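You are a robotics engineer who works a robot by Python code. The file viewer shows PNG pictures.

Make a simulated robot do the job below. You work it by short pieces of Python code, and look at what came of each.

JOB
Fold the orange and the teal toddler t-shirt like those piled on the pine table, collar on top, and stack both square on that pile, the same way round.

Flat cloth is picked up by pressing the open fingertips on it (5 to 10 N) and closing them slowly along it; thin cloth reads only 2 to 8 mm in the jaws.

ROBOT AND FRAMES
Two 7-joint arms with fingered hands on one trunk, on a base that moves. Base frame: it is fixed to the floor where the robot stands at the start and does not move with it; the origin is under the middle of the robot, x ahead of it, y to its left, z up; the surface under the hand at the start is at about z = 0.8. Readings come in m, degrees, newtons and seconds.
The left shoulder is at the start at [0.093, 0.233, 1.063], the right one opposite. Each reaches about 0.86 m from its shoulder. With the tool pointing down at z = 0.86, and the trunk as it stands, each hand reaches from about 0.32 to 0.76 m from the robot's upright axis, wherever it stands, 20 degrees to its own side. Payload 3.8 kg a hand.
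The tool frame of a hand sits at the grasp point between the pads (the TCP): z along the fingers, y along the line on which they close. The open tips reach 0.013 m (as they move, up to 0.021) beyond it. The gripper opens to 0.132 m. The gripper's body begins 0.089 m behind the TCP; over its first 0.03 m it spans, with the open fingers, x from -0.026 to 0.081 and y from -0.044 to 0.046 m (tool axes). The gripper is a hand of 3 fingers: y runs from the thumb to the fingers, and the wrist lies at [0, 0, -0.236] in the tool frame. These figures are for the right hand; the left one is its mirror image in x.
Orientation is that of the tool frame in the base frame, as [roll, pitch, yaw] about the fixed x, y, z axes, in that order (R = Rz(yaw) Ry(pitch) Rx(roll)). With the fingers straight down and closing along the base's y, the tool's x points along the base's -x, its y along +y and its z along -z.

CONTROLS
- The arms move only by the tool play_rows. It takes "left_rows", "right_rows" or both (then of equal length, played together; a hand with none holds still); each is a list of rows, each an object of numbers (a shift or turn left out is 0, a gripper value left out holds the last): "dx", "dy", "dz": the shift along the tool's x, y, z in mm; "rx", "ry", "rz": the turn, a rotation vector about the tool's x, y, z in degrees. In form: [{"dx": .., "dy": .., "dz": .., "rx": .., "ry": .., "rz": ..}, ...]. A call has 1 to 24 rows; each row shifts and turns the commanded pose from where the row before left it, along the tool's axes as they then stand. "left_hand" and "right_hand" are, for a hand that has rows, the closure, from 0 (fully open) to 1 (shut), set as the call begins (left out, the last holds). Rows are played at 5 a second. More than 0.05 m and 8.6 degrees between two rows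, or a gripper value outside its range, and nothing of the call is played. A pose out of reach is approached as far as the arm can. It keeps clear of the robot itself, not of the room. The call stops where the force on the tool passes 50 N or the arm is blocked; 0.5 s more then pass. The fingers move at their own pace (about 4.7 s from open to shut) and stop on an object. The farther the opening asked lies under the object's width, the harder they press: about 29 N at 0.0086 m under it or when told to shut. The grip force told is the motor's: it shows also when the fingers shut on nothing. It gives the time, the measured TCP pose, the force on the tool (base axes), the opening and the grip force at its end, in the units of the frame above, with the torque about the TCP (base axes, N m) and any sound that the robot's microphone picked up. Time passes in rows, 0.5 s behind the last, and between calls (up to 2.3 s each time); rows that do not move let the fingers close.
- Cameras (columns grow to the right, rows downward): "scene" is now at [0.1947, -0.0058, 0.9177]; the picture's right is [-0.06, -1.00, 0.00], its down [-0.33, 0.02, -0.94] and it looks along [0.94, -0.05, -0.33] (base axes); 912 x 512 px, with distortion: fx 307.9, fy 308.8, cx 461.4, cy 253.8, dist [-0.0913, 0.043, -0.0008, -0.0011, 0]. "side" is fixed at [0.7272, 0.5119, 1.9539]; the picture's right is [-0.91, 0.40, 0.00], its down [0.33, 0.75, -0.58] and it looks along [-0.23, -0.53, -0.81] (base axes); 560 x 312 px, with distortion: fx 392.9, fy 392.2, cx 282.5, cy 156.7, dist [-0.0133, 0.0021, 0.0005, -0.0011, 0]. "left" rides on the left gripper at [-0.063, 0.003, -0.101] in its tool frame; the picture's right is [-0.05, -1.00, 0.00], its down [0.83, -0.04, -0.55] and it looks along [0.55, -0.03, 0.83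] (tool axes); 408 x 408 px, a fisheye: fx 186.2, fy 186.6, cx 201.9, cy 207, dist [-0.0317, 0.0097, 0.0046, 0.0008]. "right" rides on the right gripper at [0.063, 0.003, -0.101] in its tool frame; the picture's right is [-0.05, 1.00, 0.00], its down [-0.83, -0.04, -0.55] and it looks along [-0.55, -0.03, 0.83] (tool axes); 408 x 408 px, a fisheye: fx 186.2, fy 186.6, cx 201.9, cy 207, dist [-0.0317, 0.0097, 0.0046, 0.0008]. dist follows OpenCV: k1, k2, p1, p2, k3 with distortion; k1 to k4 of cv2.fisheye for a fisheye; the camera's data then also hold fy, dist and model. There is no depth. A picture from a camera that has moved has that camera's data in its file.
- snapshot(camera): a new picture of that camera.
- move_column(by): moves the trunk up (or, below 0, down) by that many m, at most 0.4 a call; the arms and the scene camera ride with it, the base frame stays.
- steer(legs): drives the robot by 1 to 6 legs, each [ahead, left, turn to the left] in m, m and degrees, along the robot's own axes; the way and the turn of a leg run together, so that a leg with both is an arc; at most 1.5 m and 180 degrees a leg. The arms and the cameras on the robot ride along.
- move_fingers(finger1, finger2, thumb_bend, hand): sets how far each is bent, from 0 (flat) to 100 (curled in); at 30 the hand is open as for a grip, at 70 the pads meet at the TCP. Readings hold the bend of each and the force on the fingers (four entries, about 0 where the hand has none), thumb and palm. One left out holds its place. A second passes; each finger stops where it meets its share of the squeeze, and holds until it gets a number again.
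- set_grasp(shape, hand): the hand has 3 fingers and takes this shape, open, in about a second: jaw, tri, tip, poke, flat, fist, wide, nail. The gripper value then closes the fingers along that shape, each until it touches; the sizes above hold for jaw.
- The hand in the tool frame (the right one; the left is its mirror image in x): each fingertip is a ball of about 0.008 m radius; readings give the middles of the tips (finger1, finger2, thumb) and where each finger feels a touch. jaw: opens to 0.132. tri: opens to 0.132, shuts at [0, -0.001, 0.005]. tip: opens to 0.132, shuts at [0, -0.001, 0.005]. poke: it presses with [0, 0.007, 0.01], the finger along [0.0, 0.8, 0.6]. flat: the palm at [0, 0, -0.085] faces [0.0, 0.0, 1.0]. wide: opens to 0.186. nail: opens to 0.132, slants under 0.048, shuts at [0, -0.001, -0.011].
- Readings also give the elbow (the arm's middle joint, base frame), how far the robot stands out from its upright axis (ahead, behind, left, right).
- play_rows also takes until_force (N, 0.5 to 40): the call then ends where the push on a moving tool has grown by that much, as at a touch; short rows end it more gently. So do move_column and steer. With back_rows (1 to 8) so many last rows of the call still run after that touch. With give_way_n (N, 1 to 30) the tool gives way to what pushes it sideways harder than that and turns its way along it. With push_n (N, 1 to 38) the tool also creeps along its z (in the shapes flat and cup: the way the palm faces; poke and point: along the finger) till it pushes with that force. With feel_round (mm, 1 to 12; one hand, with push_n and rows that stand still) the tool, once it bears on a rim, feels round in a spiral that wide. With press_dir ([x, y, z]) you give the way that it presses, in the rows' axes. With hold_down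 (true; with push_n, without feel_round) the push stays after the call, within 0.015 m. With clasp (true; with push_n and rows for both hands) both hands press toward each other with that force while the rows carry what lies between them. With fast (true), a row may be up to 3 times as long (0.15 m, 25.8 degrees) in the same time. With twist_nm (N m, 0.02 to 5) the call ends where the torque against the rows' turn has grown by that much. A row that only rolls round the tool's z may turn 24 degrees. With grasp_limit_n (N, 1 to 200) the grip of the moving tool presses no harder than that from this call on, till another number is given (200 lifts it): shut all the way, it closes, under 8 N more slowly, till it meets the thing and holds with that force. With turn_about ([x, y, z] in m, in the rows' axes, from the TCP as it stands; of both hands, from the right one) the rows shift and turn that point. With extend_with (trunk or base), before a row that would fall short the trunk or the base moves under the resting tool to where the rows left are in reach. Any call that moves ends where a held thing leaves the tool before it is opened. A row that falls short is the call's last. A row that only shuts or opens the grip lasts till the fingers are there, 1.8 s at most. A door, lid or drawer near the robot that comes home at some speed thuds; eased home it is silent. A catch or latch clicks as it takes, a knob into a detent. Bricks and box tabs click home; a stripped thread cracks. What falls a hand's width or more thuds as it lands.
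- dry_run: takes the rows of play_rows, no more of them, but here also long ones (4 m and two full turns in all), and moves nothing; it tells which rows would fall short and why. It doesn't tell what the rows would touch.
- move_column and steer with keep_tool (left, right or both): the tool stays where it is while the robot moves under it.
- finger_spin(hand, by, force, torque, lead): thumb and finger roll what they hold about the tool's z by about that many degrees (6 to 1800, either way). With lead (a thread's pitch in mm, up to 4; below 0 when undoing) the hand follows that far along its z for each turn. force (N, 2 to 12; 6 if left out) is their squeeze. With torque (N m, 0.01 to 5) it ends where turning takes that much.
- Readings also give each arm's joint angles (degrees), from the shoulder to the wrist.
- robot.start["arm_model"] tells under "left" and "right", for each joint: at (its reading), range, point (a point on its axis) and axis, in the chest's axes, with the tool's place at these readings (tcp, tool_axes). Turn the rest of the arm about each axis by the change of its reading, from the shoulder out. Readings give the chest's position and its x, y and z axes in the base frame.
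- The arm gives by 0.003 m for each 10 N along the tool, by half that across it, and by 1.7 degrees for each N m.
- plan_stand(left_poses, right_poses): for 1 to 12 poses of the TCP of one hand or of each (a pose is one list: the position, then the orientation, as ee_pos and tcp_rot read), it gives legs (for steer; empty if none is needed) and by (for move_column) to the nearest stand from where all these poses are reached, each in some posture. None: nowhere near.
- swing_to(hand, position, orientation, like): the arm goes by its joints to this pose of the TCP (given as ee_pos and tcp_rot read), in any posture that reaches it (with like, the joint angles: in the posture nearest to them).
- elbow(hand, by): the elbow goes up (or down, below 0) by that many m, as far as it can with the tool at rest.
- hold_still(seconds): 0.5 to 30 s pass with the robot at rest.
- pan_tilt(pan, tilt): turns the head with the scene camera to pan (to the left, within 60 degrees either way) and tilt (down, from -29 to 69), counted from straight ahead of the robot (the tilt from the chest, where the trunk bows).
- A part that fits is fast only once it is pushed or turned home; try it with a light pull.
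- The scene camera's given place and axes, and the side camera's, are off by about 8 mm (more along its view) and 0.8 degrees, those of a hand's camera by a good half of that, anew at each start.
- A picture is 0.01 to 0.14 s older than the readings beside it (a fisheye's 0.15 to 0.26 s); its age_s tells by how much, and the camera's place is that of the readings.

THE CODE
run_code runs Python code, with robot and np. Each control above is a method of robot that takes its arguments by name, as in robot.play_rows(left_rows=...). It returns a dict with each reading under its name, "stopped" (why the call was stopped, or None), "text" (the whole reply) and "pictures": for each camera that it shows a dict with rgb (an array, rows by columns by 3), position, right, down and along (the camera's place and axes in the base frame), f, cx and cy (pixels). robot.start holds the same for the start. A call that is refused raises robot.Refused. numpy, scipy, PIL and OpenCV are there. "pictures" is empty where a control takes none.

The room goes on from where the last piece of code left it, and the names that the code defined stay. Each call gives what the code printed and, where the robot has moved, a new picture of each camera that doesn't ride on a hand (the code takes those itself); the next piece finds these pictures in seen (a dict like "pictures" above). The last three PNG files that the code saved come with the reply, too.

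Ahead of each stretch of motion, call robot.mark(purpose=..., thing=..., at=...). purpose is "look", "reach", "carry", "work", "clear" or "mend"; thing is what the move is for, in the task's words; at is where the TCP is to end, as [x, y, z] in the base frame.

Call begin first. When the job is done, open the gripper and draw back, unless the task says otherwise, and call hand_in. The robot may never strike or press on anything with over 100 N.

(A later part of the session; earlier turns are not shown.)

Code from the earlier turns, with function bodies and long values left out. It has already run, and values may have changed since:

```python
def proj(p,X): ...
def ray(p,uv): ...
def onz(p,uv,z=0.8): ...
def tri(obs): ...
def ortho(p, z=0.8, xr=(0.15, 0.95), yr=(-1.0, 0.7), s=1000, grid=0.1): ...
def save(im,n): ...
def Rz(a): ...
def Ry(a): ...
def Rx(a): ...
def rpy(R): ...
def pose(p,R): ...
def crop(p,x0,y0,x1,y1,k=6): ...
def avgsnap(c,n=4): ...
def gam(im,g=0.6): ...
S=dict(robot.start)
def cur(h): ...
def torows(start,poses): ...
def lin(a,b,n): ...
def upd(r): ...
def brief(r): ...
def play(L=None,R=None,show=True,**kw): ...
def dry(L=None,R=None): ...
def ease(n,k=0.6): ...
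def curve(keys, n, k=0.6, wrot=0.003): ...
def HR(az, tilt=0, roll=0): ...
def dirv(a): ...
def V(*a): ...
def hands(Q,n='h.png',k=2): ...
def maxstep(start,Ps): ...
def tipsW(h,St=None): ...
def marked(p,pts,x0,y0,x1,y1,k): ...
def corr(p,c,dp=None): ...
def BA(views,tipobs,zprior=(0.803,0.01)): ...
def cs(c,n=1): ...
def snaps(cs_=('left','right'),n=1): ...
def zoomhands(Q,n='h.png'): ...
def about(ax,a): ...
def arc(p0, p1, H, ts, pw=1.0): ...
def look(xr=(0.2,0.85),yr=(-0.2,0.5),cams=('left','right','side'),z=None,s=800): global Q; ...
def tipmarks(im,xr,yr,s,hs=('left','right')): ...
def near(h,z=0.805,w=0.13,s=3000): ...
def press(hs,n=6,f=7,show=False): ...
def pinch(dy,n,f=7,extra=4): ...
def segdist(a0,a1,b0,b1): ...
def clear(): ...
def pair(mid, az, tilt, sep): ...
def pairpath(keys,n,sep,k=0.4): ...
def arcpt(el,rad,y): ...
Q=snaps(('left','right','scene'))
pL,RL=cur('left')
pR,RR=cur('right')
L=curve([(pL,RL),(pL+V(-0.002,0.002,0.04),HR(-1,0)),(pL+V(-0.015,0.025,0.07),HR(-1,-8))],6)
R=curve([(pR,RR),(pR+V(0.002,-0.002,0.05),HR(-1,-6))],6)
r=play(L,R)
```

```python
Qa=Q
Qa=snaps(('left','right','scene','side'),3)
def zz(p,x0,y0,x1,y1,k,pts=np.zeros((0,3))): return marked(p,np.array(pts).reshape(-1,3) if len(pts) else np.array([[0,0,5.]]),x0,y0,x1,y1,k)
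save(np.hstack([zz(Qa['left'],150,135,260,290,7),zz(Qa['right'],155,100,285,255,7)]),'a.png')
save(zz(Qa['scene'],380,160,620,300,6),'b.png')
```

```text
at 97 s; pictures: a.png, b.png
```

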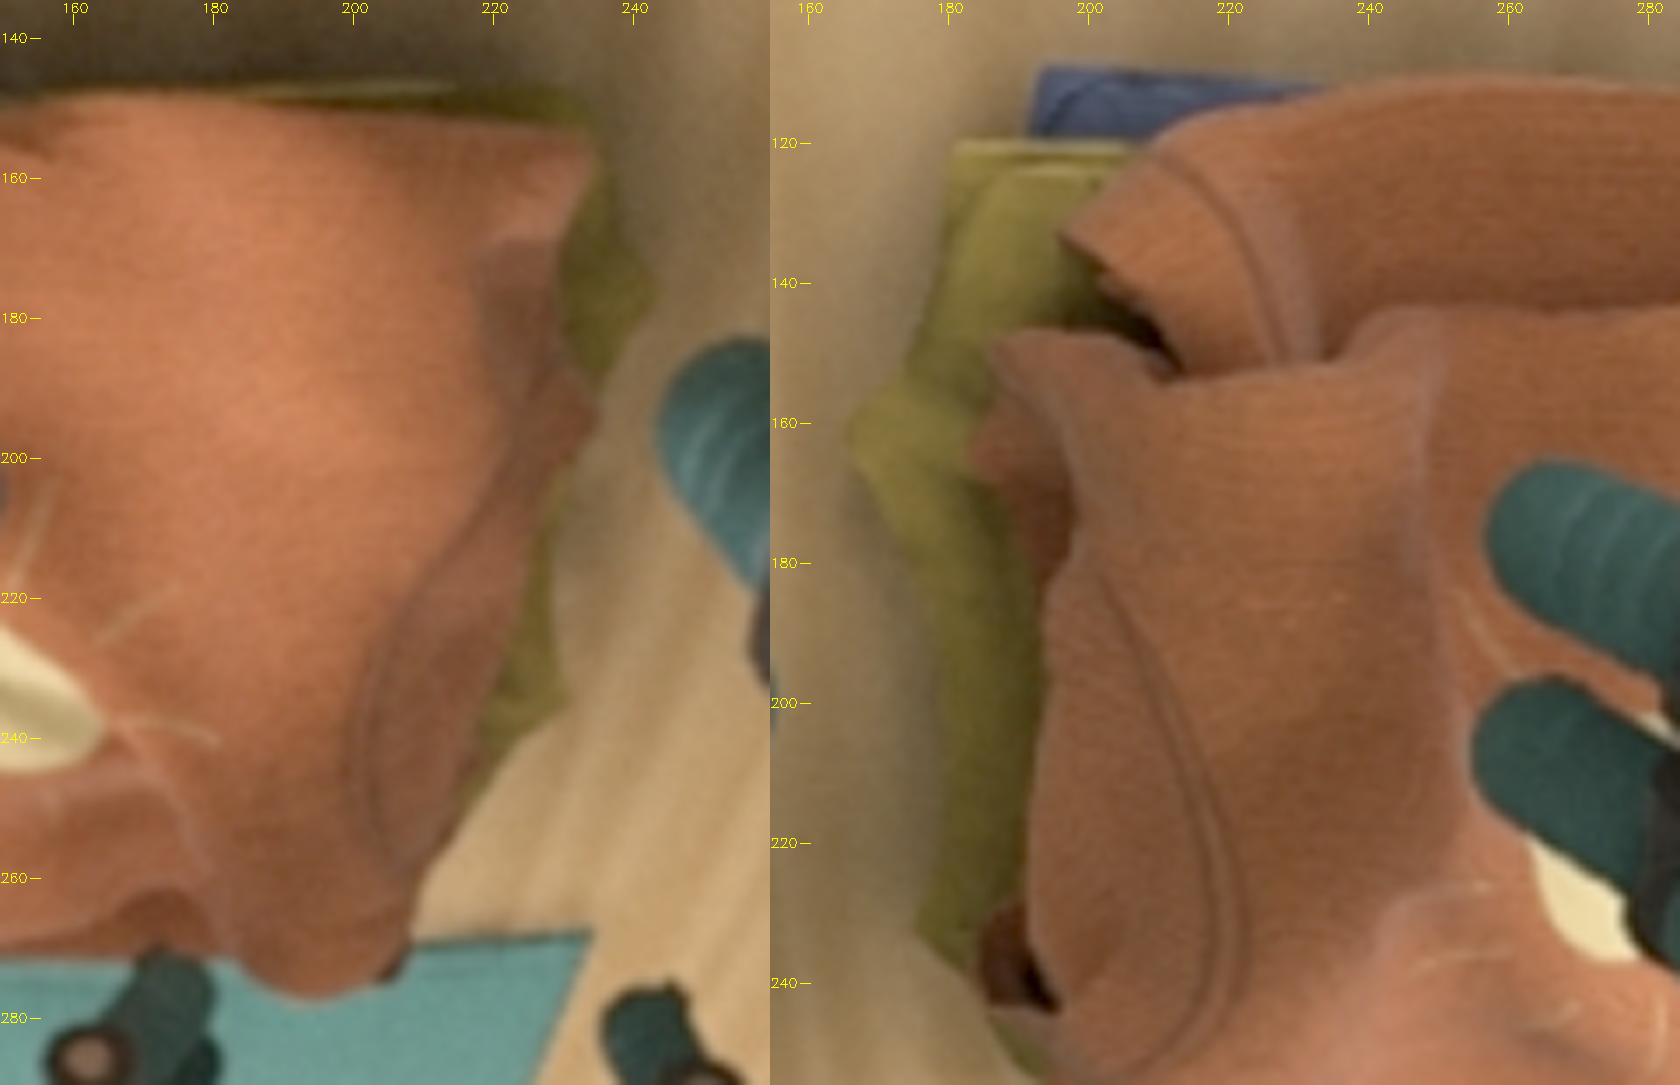

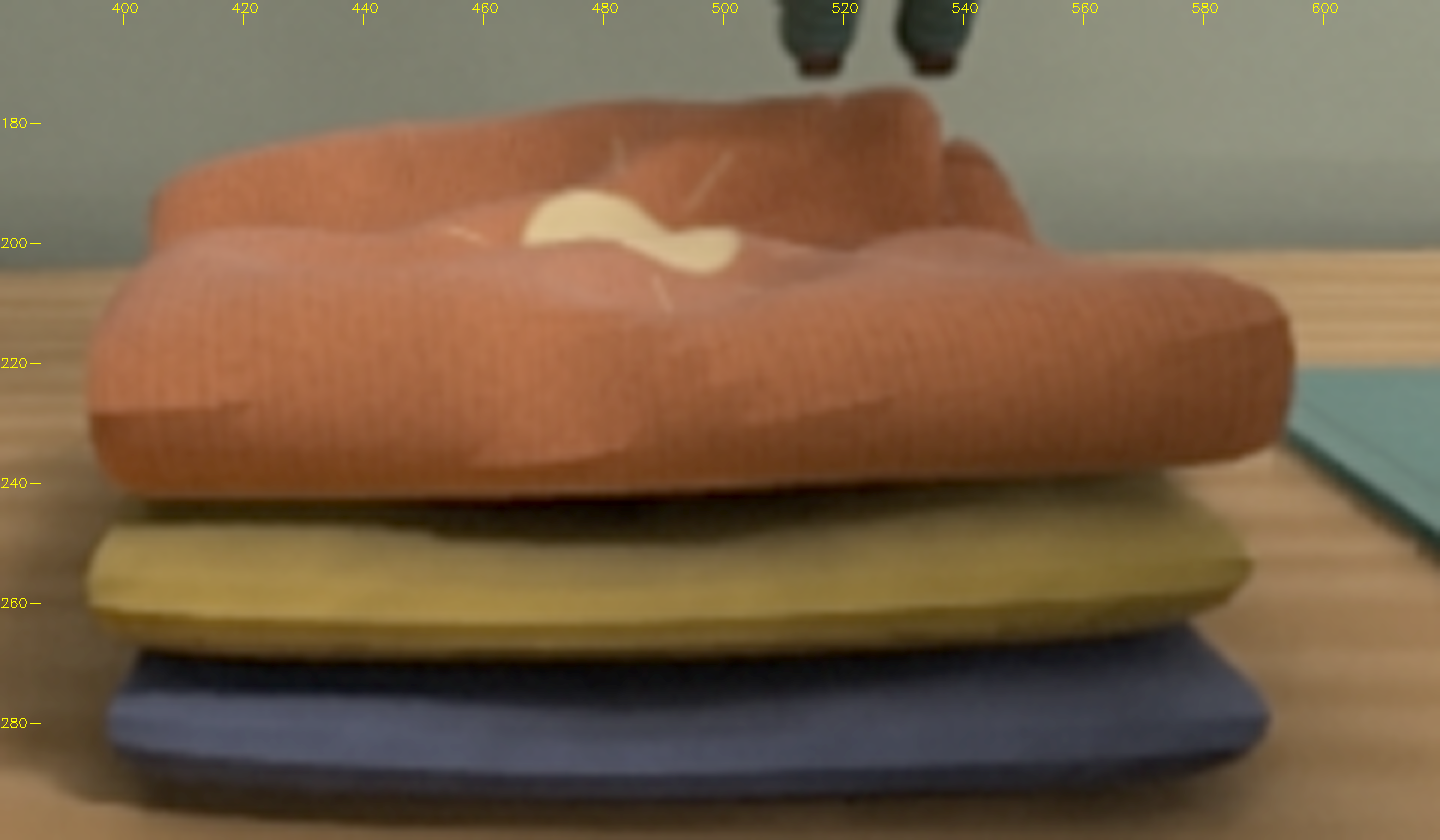

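```python
def at_tip(h,i,P,R):
    return (np.asarray(P,float)-R@np.array(S[h+'_fingertips'][i]),R)
Rt=HR(-90,45)
pre=at_tip('right',2,V(0.637,-0.368,0.858),Rt); print(pre[0])
pR,RR=cur('right')
R=curve([(pR,RR),(V(0.642,-0.325,0.925),HR(-50,18)),pre],16,0.3)
print(maxstep(cur('right'),R));dry(None,R)
for p_,R_ in R[::3]: print((p_+np.array(S['right_fingertips'])@R_.T).round(3).tolist())
```

```text
[ 0.6371     -0.34141279  0.89024407]
(np.float64(6.2081877950511055), np.float64(7.475144685549418))
every row is in reach
[[0.606, -0.299, 0.908], [0.609, -0.275, 0.91], [0.689, -0.295, 0.916]]
[[0.603, -0.301, 0.919], [0.612, -0.279, 0.921], [0.684, -0.32, 0.916]]
[[0.604, -0.302, 0.929], [0.62, -0.284, 0.93], [0.673, -0.345, 0.911]]
[[0.61, -0.302, 0.934], [0.631, -0.29, 0.935], [0.659, -0.361, 0.901]]
[[0.618, -0.305, 0.927], [0.642, -0.3, 0.928], [0.647, -0.368, 0.88]]
[[0.625, -0.308, 0.915], [0.65, -0.309, 0.916], [0.637, -0.368, 0.858]]
at 97 s; pictures: scene, side
```

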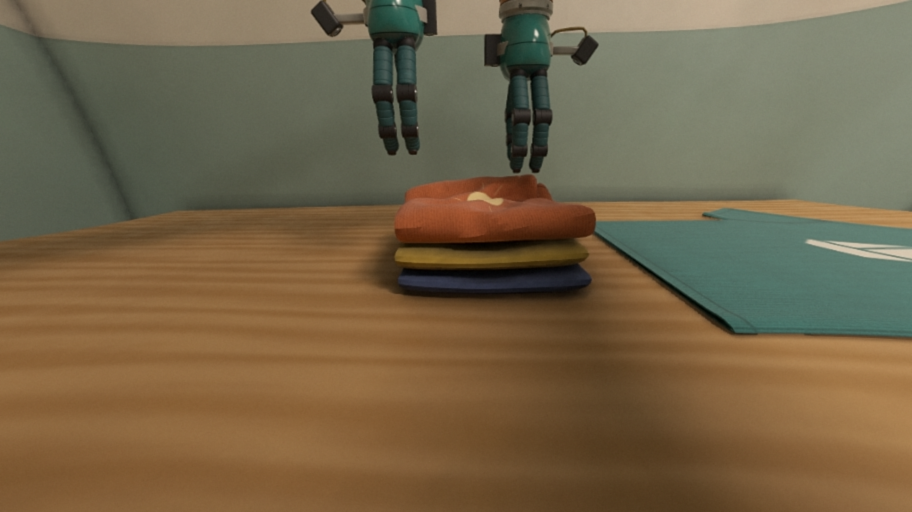

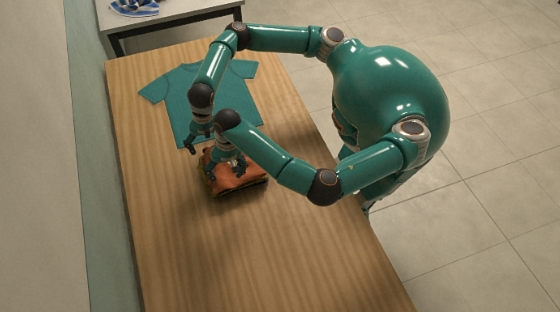

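```python
robot.mark(purpose='mend',thing='folded orange t-shirt (collar end stands up)',at=pre[0].tolist())
r=play(None,R)
Q=snaps(('left','right','scene','side'),2); hands(Q)
pts=[[x,-0.33,z] for x in (0.60,0.62,0.64,0.66) for z in (0.84,0.855,0.87)]
save(zz(Q['right'],90,130,290,330,6,pts),'a.png')
```

```text
t 101.0 stopped None base [0.038, -0.1896, 0.3]
  left [0.623, -0.1486, 0.9362] [-172.0, 0.1, -91.1] F [-0.1, 0.1, -0.3] gap 0.058 grip 0.1 ff [0.1, 0.0, 0.0, 0.1, 0.1, 0.0] J [124.3, 43.4, -72.2, 79.8, -87.9, 94.3, 62.9]
  right [0.6363, -0.341, 0.8911] [134.8, 0.0, 180.0] F [1.0, -0.3, 0.5] gap 0.0661 grip 0.0 ff [0.0, 0.0, 0.0, 0.1, 0.0, 0.1] J [100.6, 70.6, -66.7, 78.9, 131.9, -67.6, -66.9]
  * right joints allow a turn about the tool's z of [250.0, -110.0]
at 101 s; pictures: scene, side, h.png, a.png
```

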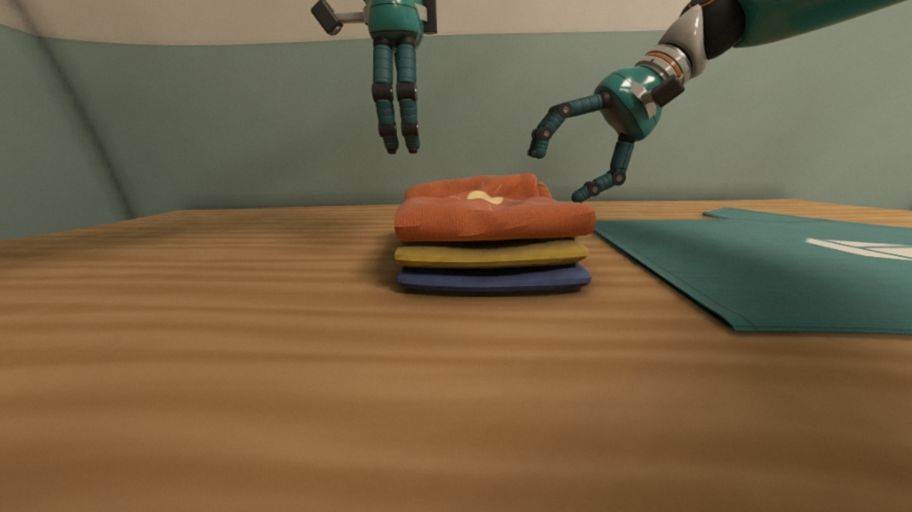

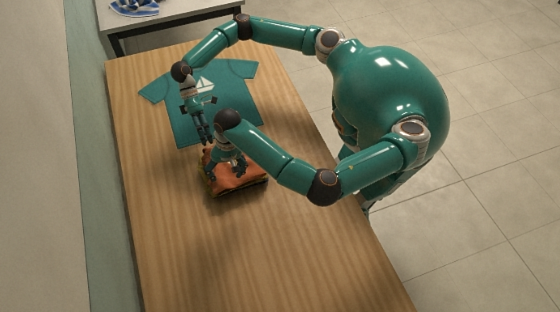

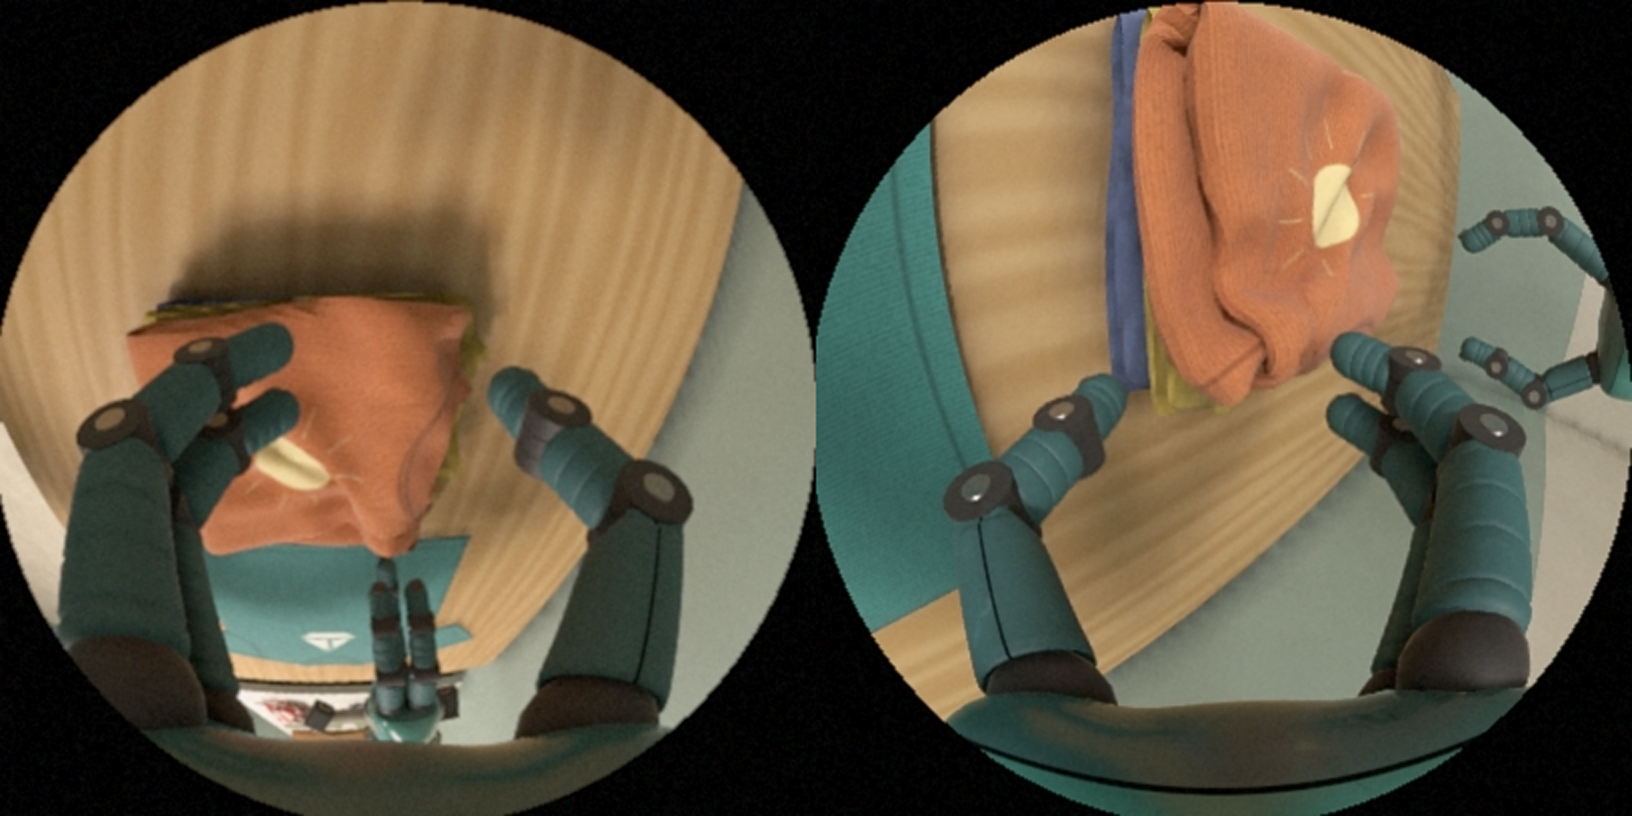

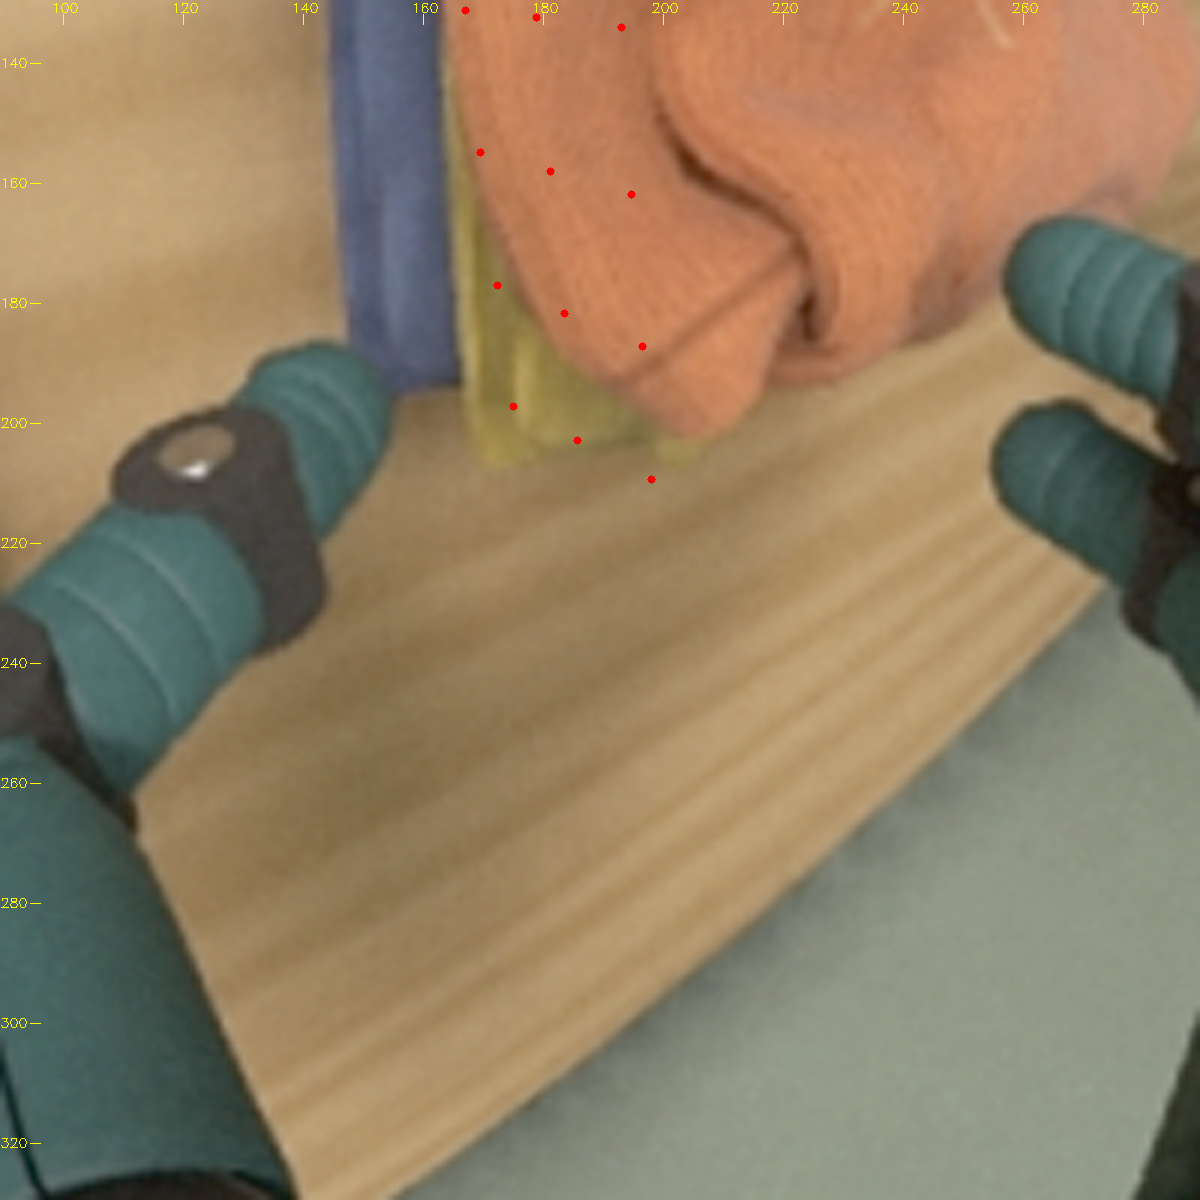

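```python
Qb=Q
for n,a,b in (('hem corner',(196,133),(208,202)),('stitch at side',(210,122),(193,194)),('stitch inner',(228,151),(222,172)),('top corner',(186,149),(218,193)),('crest side',(225,152),(226,178)),('yellow corner',(181,120),(172,207)),('yellow collar tip',(165,162),(205,207)),('near foot',(250,143),(201,149))):
    X,e=tri([(Qa['right'],a),(Qb['right'],b)]);print(n,X.round(4),np.round(e,4))
```

```text
hem corner [ 0.6566 -0.3212  0.8725] [0.0004 0.0004]
stitch at side [ 0.6468 -0.3294  0.8654] [0.0009 0.0009]
stitch inner [ 0.6332 -0.3074  0.8761] [0.0003 0.0003]
top corner [ 0.6629 -0.3041  0.8662] [0.0053 0.0053]
crest side [ 0.6359 -0.3085  0.8814] [0.0008 0.0008]
yellow corner [ 0.677  -0.328   0.8287] [0.0005 0.0005]
yellow collar tip [ 0.6987 -0.2838  0.8306] [0.001 0.001]
near foot [ 0.6152 -0.3107  0.8586] [0.0019 0.0019]
at 101 s; pictures: none, as the robot has not moved
```

```python
Rt=HR(-90,52)
k1=at_tip('right',2,V(0.644,-0.350,0.847),Rt);k2=at_tip('right',2,V(0.644,-0.290,0.846),Rt)
k3=at_tip('right',2,V(0.675,-0.282,0.850),Rt);k4=at_tip('right',2,V(0.728,-0.282,0.853),Rt)
R=curve([cur('right'),k1,k2],8,0.3); R2=curve([k2,k3,k4],9,0.3)
dry(None,R+R2)
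robot.mark(purpose='mend',thing='folded orange t-shirt (collar end stands up)',at=k4[0].tolist())
r=play(None,R)
Q=snaps(('left','right','scene','side')); hands(Q)
```

```text
every row is in reach
t 103.1 stopped None base [0.038, -0.1896, 0.3]
  left [0.623, -0.1487, 0.9361] [-172.0, 0.1, -91.1] F [-0.2, 0.2, -0.5] gap 0.058 grip 0.2 ff [0.1, 0.0, 0.1, 0.0, 0.0, 0.1] J [124.3, 43.4, -72.2, 79.8, -87.9, 94.3, 62.9]
  right [0.6442, -0.2682, 0.8808] [128.2, 0.0, 180.0] F [0.8, -0.7, 0.2] gap 0.0661 grip 0.1 ff [0.0, 0.1, 0.0, 0.1, 0.3, 0.0] J [99.2, 63.0, -66.0, 78.0, 133.2, -60.2, -66.1]
  * right joints allow a turn about the tool's z of [250.0, -110.0]
at 103 s; pictures: scene, side, h.png
```

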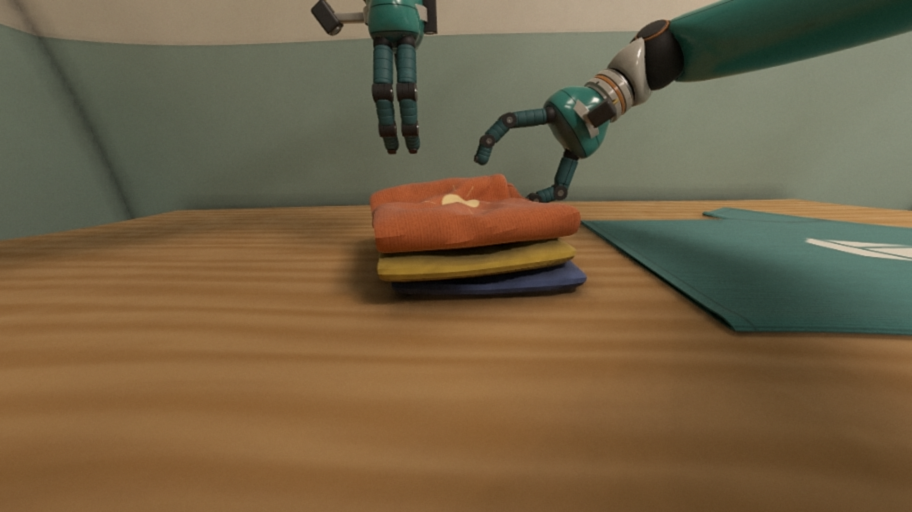

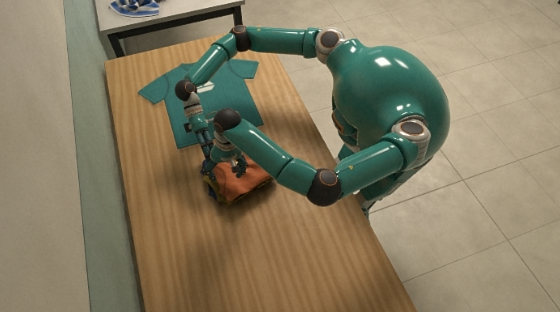

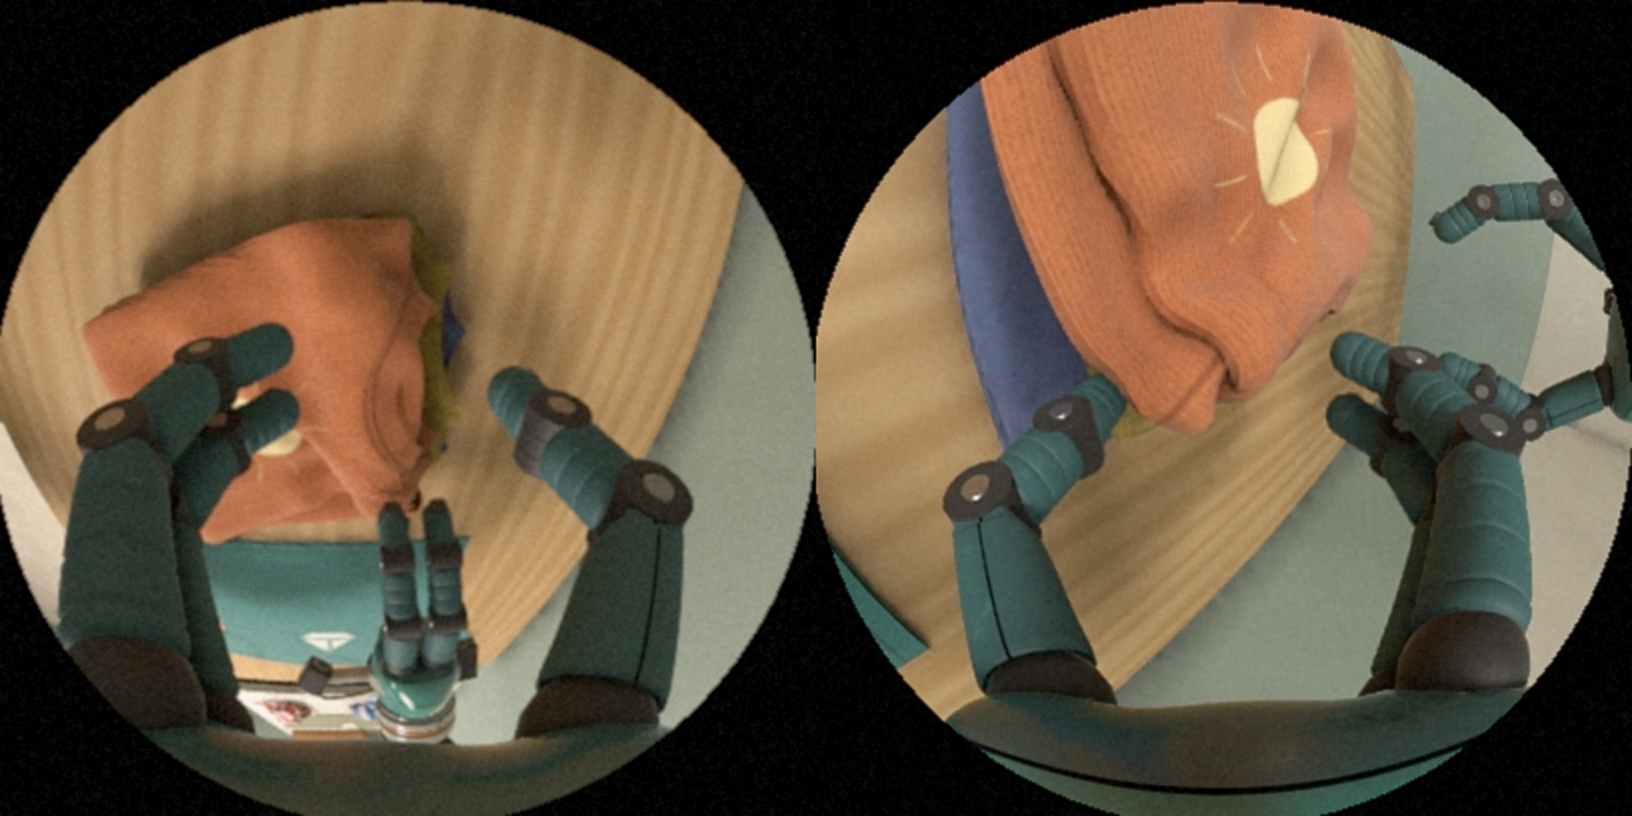

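```python
Qc=snaps(('left','right','scene','side'),3)
xr=(0.42,0.76);yr=(-0.38,-0.04)
save(gam(np.hstack([ortho(Qc[c],z=0.83,xr=xr,yr=yr,s=1700,grid=0.05) for c in ('left','right','side')]),0.8),'o.png')
save(np.vstack([zz(Qa['scene'],350,160,620,310,5),zz(Qc['scene'],350,160,620,310,5)]),'b.png')
print(r['text'])
```

```text
clock: 103.1
left_ee_pos: [0.623, -0.1487, 0.9361]
left_tcp_rot: [-172.0, 0.1, -91.1]
left_ft_force: [-0.2, 0.2, -0.5]
left_wrist_torque: [-0.04, -0.04, 0.0]
left_finger_gap: 0.058
left_grasp_force: 0.2
left_shape: jaw
left_bend: [52.0, 52.0, 52.0]
left_finger forces: [0.1, 0.0, 0.1, 0.0, 0.0, 0.1]
left_fingertips: [[-0.0119, 0.0375, 0.0047], [0.0118, 0.0376, 0.0052], [0.0002, -0.0384, 0.0033]]
left_joint angles: [124.3, 43.4, -72.2, 79.8, -87.9, 94.3, 62.9]
left_elbow: [0.4391, 0.1059, 1.125]
right_ee_pos: [0.6442, -0.2682, 0.8808]
right_tcp_rot: [128.2, 0.0, 180.0]
right_ft_force: [0.8, -0.7, 0.2]
right_wrist_torque: [0.02, 0.09, 0.11]
right_finger_gap: 0.0661
right_grasp_force: 0.1
right_shape: jaw
right_bend: [50.0, 50.0, 50.0]
right_finger forces: [0.0, 0.1, 0.0, 0.1, 0.3, 0.0]
right_fingertips: [[0.0117, 0.0413, 0.0058], [-0.0126, 0.041, 0.0049], [0.0001, -0.0416, 0.004]]
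right_joint angles: [99.2, 63.0, -66.0, 78.0, 133.2, -60.2, -66.1]
right_elbow: [0.3901, -0.6109, 1.0369]
right joints allow a turn about the tool's z of: [250.0, -110.0]
trunk travel left (down, up): [-0.354, 0.128]
robot x, y, heading: [0.038, -0.1896, 0.3]
stands out: [0.66, 0.28, 0.36, 0.49]
chest position: [0.08, -0.1882, 1.054]
chest axes: [[0.8775, 0.0016, -0.4797], [-0.0018, 1.0, 0.0001], [0.4797, 0.0008, 0.8775]]
head pan, tilt: [-3.2, 19.3]
at 103 s; pictures: o.png, b.png
```

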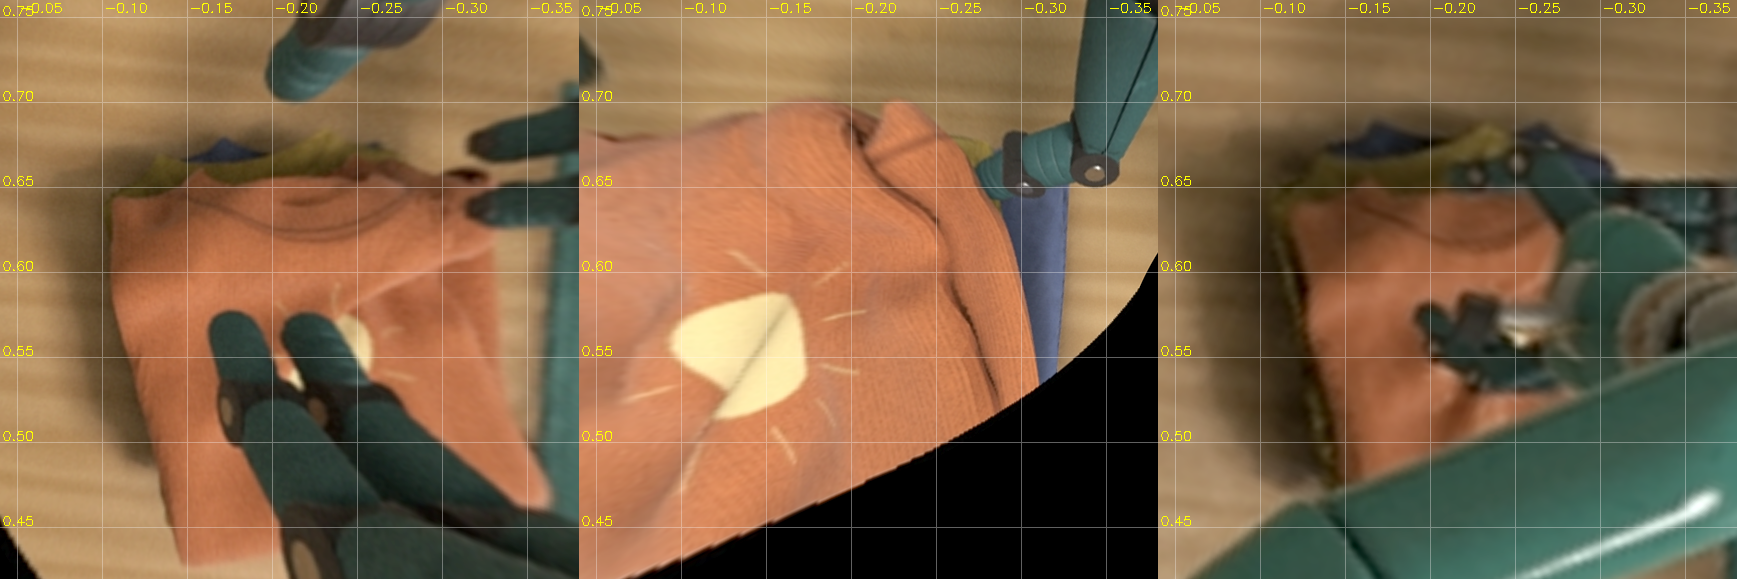

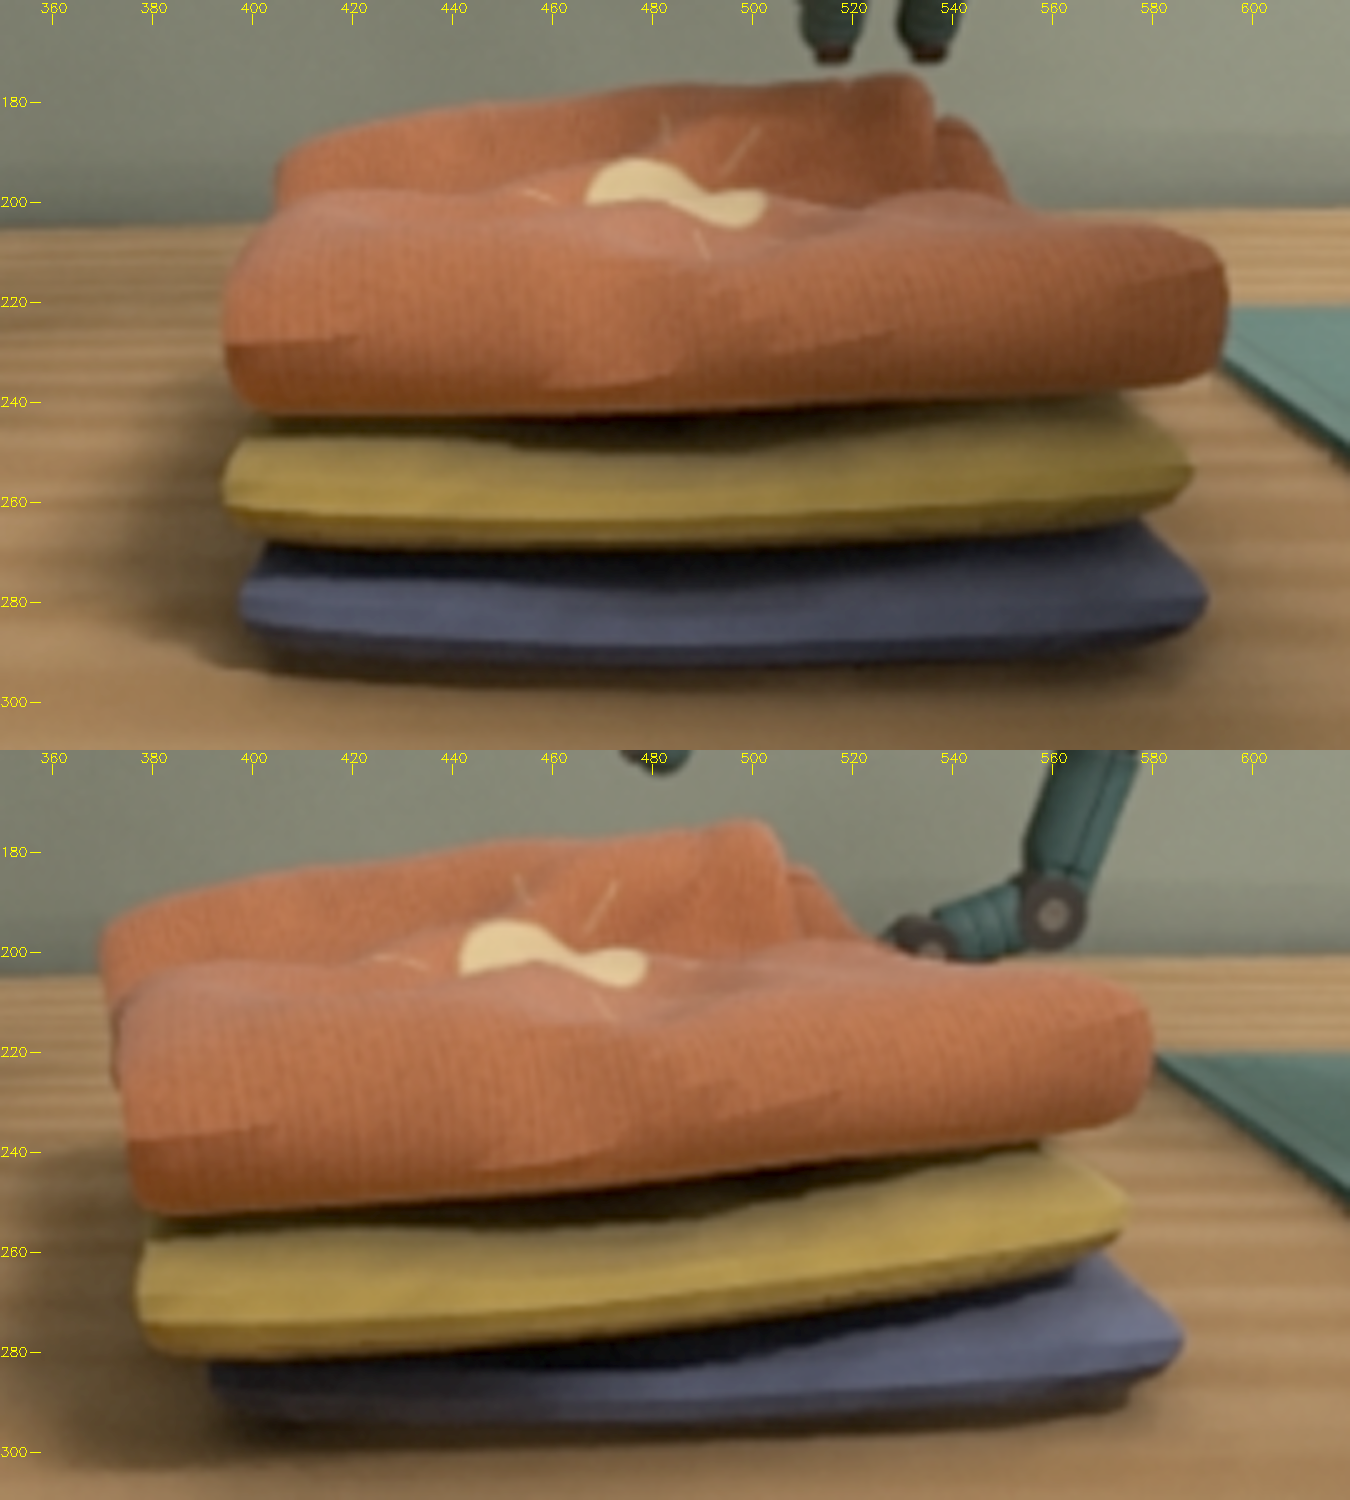

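```python
Rt=HR(-84,52)
k0=at_tip('right',2,V(0.645,-0.293,0.854),HR(-89,52))
k1=at_tip('right',2,V(0.645,-0.290,0.860),HR(-87,52));k2=at_tip('right',2,V(0.641,-0.262,0.859),Rt)
R=curve([cur('right'),k0,k1,k2],7,0.3)
r=play(None,R)
Q=snaps(('left','right','scene','side')); hands(Q)
```

```text
t 105.1 stopped None base [0.038, -0.1896, 0.3]
  left [0.6231, -0.1485, 0.9361] [-172.0, 0.1, -91.1] F [0.1, -0.1, -0.3] gap 0.058 grip 0.1 ff [0.0, 0.0, 0.0, 0.0, 0.0, 0.0] J [124.3, 43.4, -72.2, 79.8, -87.9, 94.3, 62.9]
  right [0.6391, -0.2394, 0.8937] [128.2, -0.1, -174.1] F [0.8, -0.6, 0.3] gap 0.0661 grip 0.0 ff [0.1, 0.0, 0.0, 0.0, 0.0, 0.0] J [102.4, 58.2, -66.5, 73.7, 134.2, -65.2, -68.5]
  * right joints allow a turn about the tool's z of [250.0, -110.0]
at 105 s; pictures: scene, side, h.png
```

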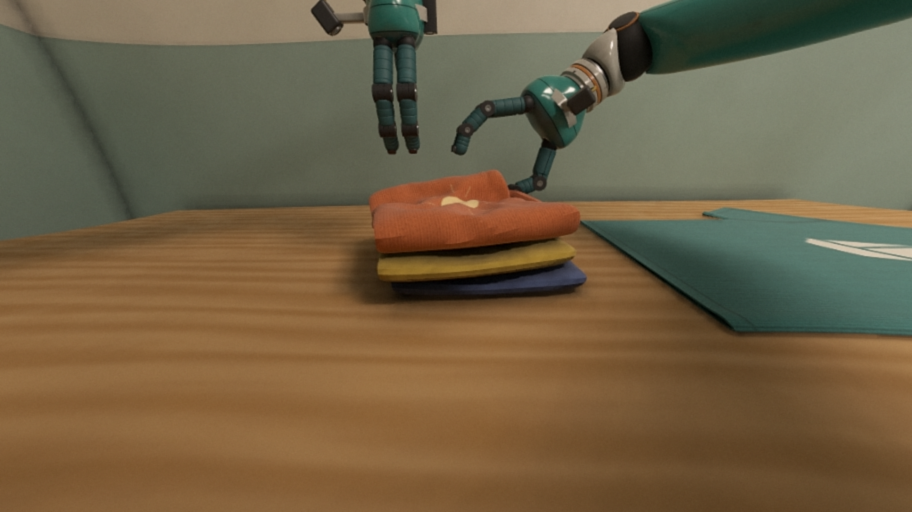

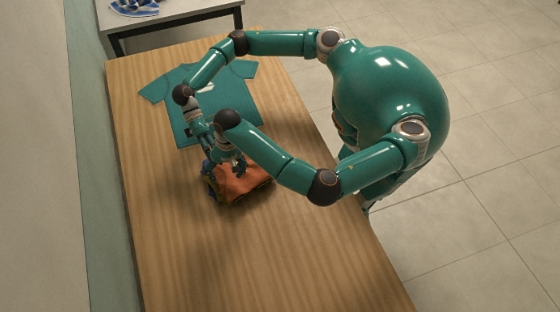

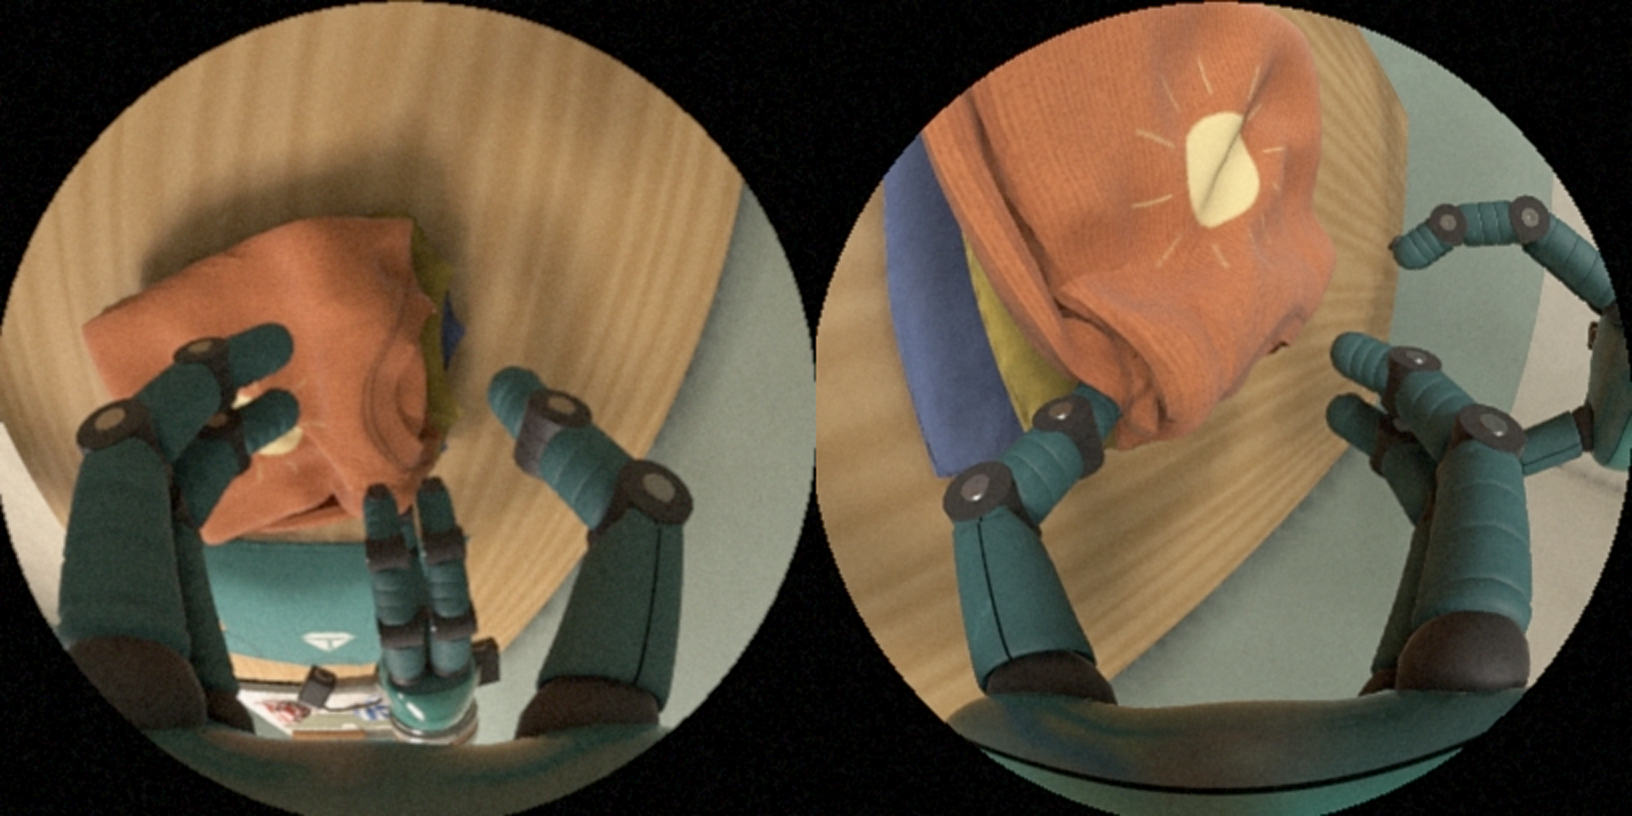

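```python
k3=at_tip('right',2,V(0.660,-0.250,0.860),Rt);k4=at_tip('right',2,V(0.690,-0.250,0.861),Rt);k5=at_tip('right',2,V(0.722,-0.258,0.865),HR(-82,50))
R=curve([cur('right'),k3,k4,k5],9,0.3);dry(None,R)
r=play(None,R)
Q=snaps(('left','right','scene','side')); hands(Q)
```

```text
every row is in reach
t 110.0 stopped None base [0.038, -0.1897, 0.3]
  left [0.623, -0.1487, 0.9362] [-172.0, 0.1, -91.2] F [0.0, -0.1, -0.1] gap 0.058 grip 0.0 ff [0.1, 0.1, 0.0, 0.0, 0.0, 0.0] J [124.3, 43.4, -72.2, 79.8, -87.9, 94.3, 62.9]
  right [0.7191, -0.2347, 0.8994] [129.7, 0.0, -172.1] F [0.7, -0.3, 0.2] gap 0.0661 grip 0.1 ff [0.0, 0.0, 0.1, 0.0, 0.0, 0.1] J [111.6, 36.3, -65.4, 27.0, 132.0, -85.6, -84.7]
  * right joints allow a turn about the tool's z of [260.0, -90.0]
at 110 s; pictures: scene, side, h.png
```

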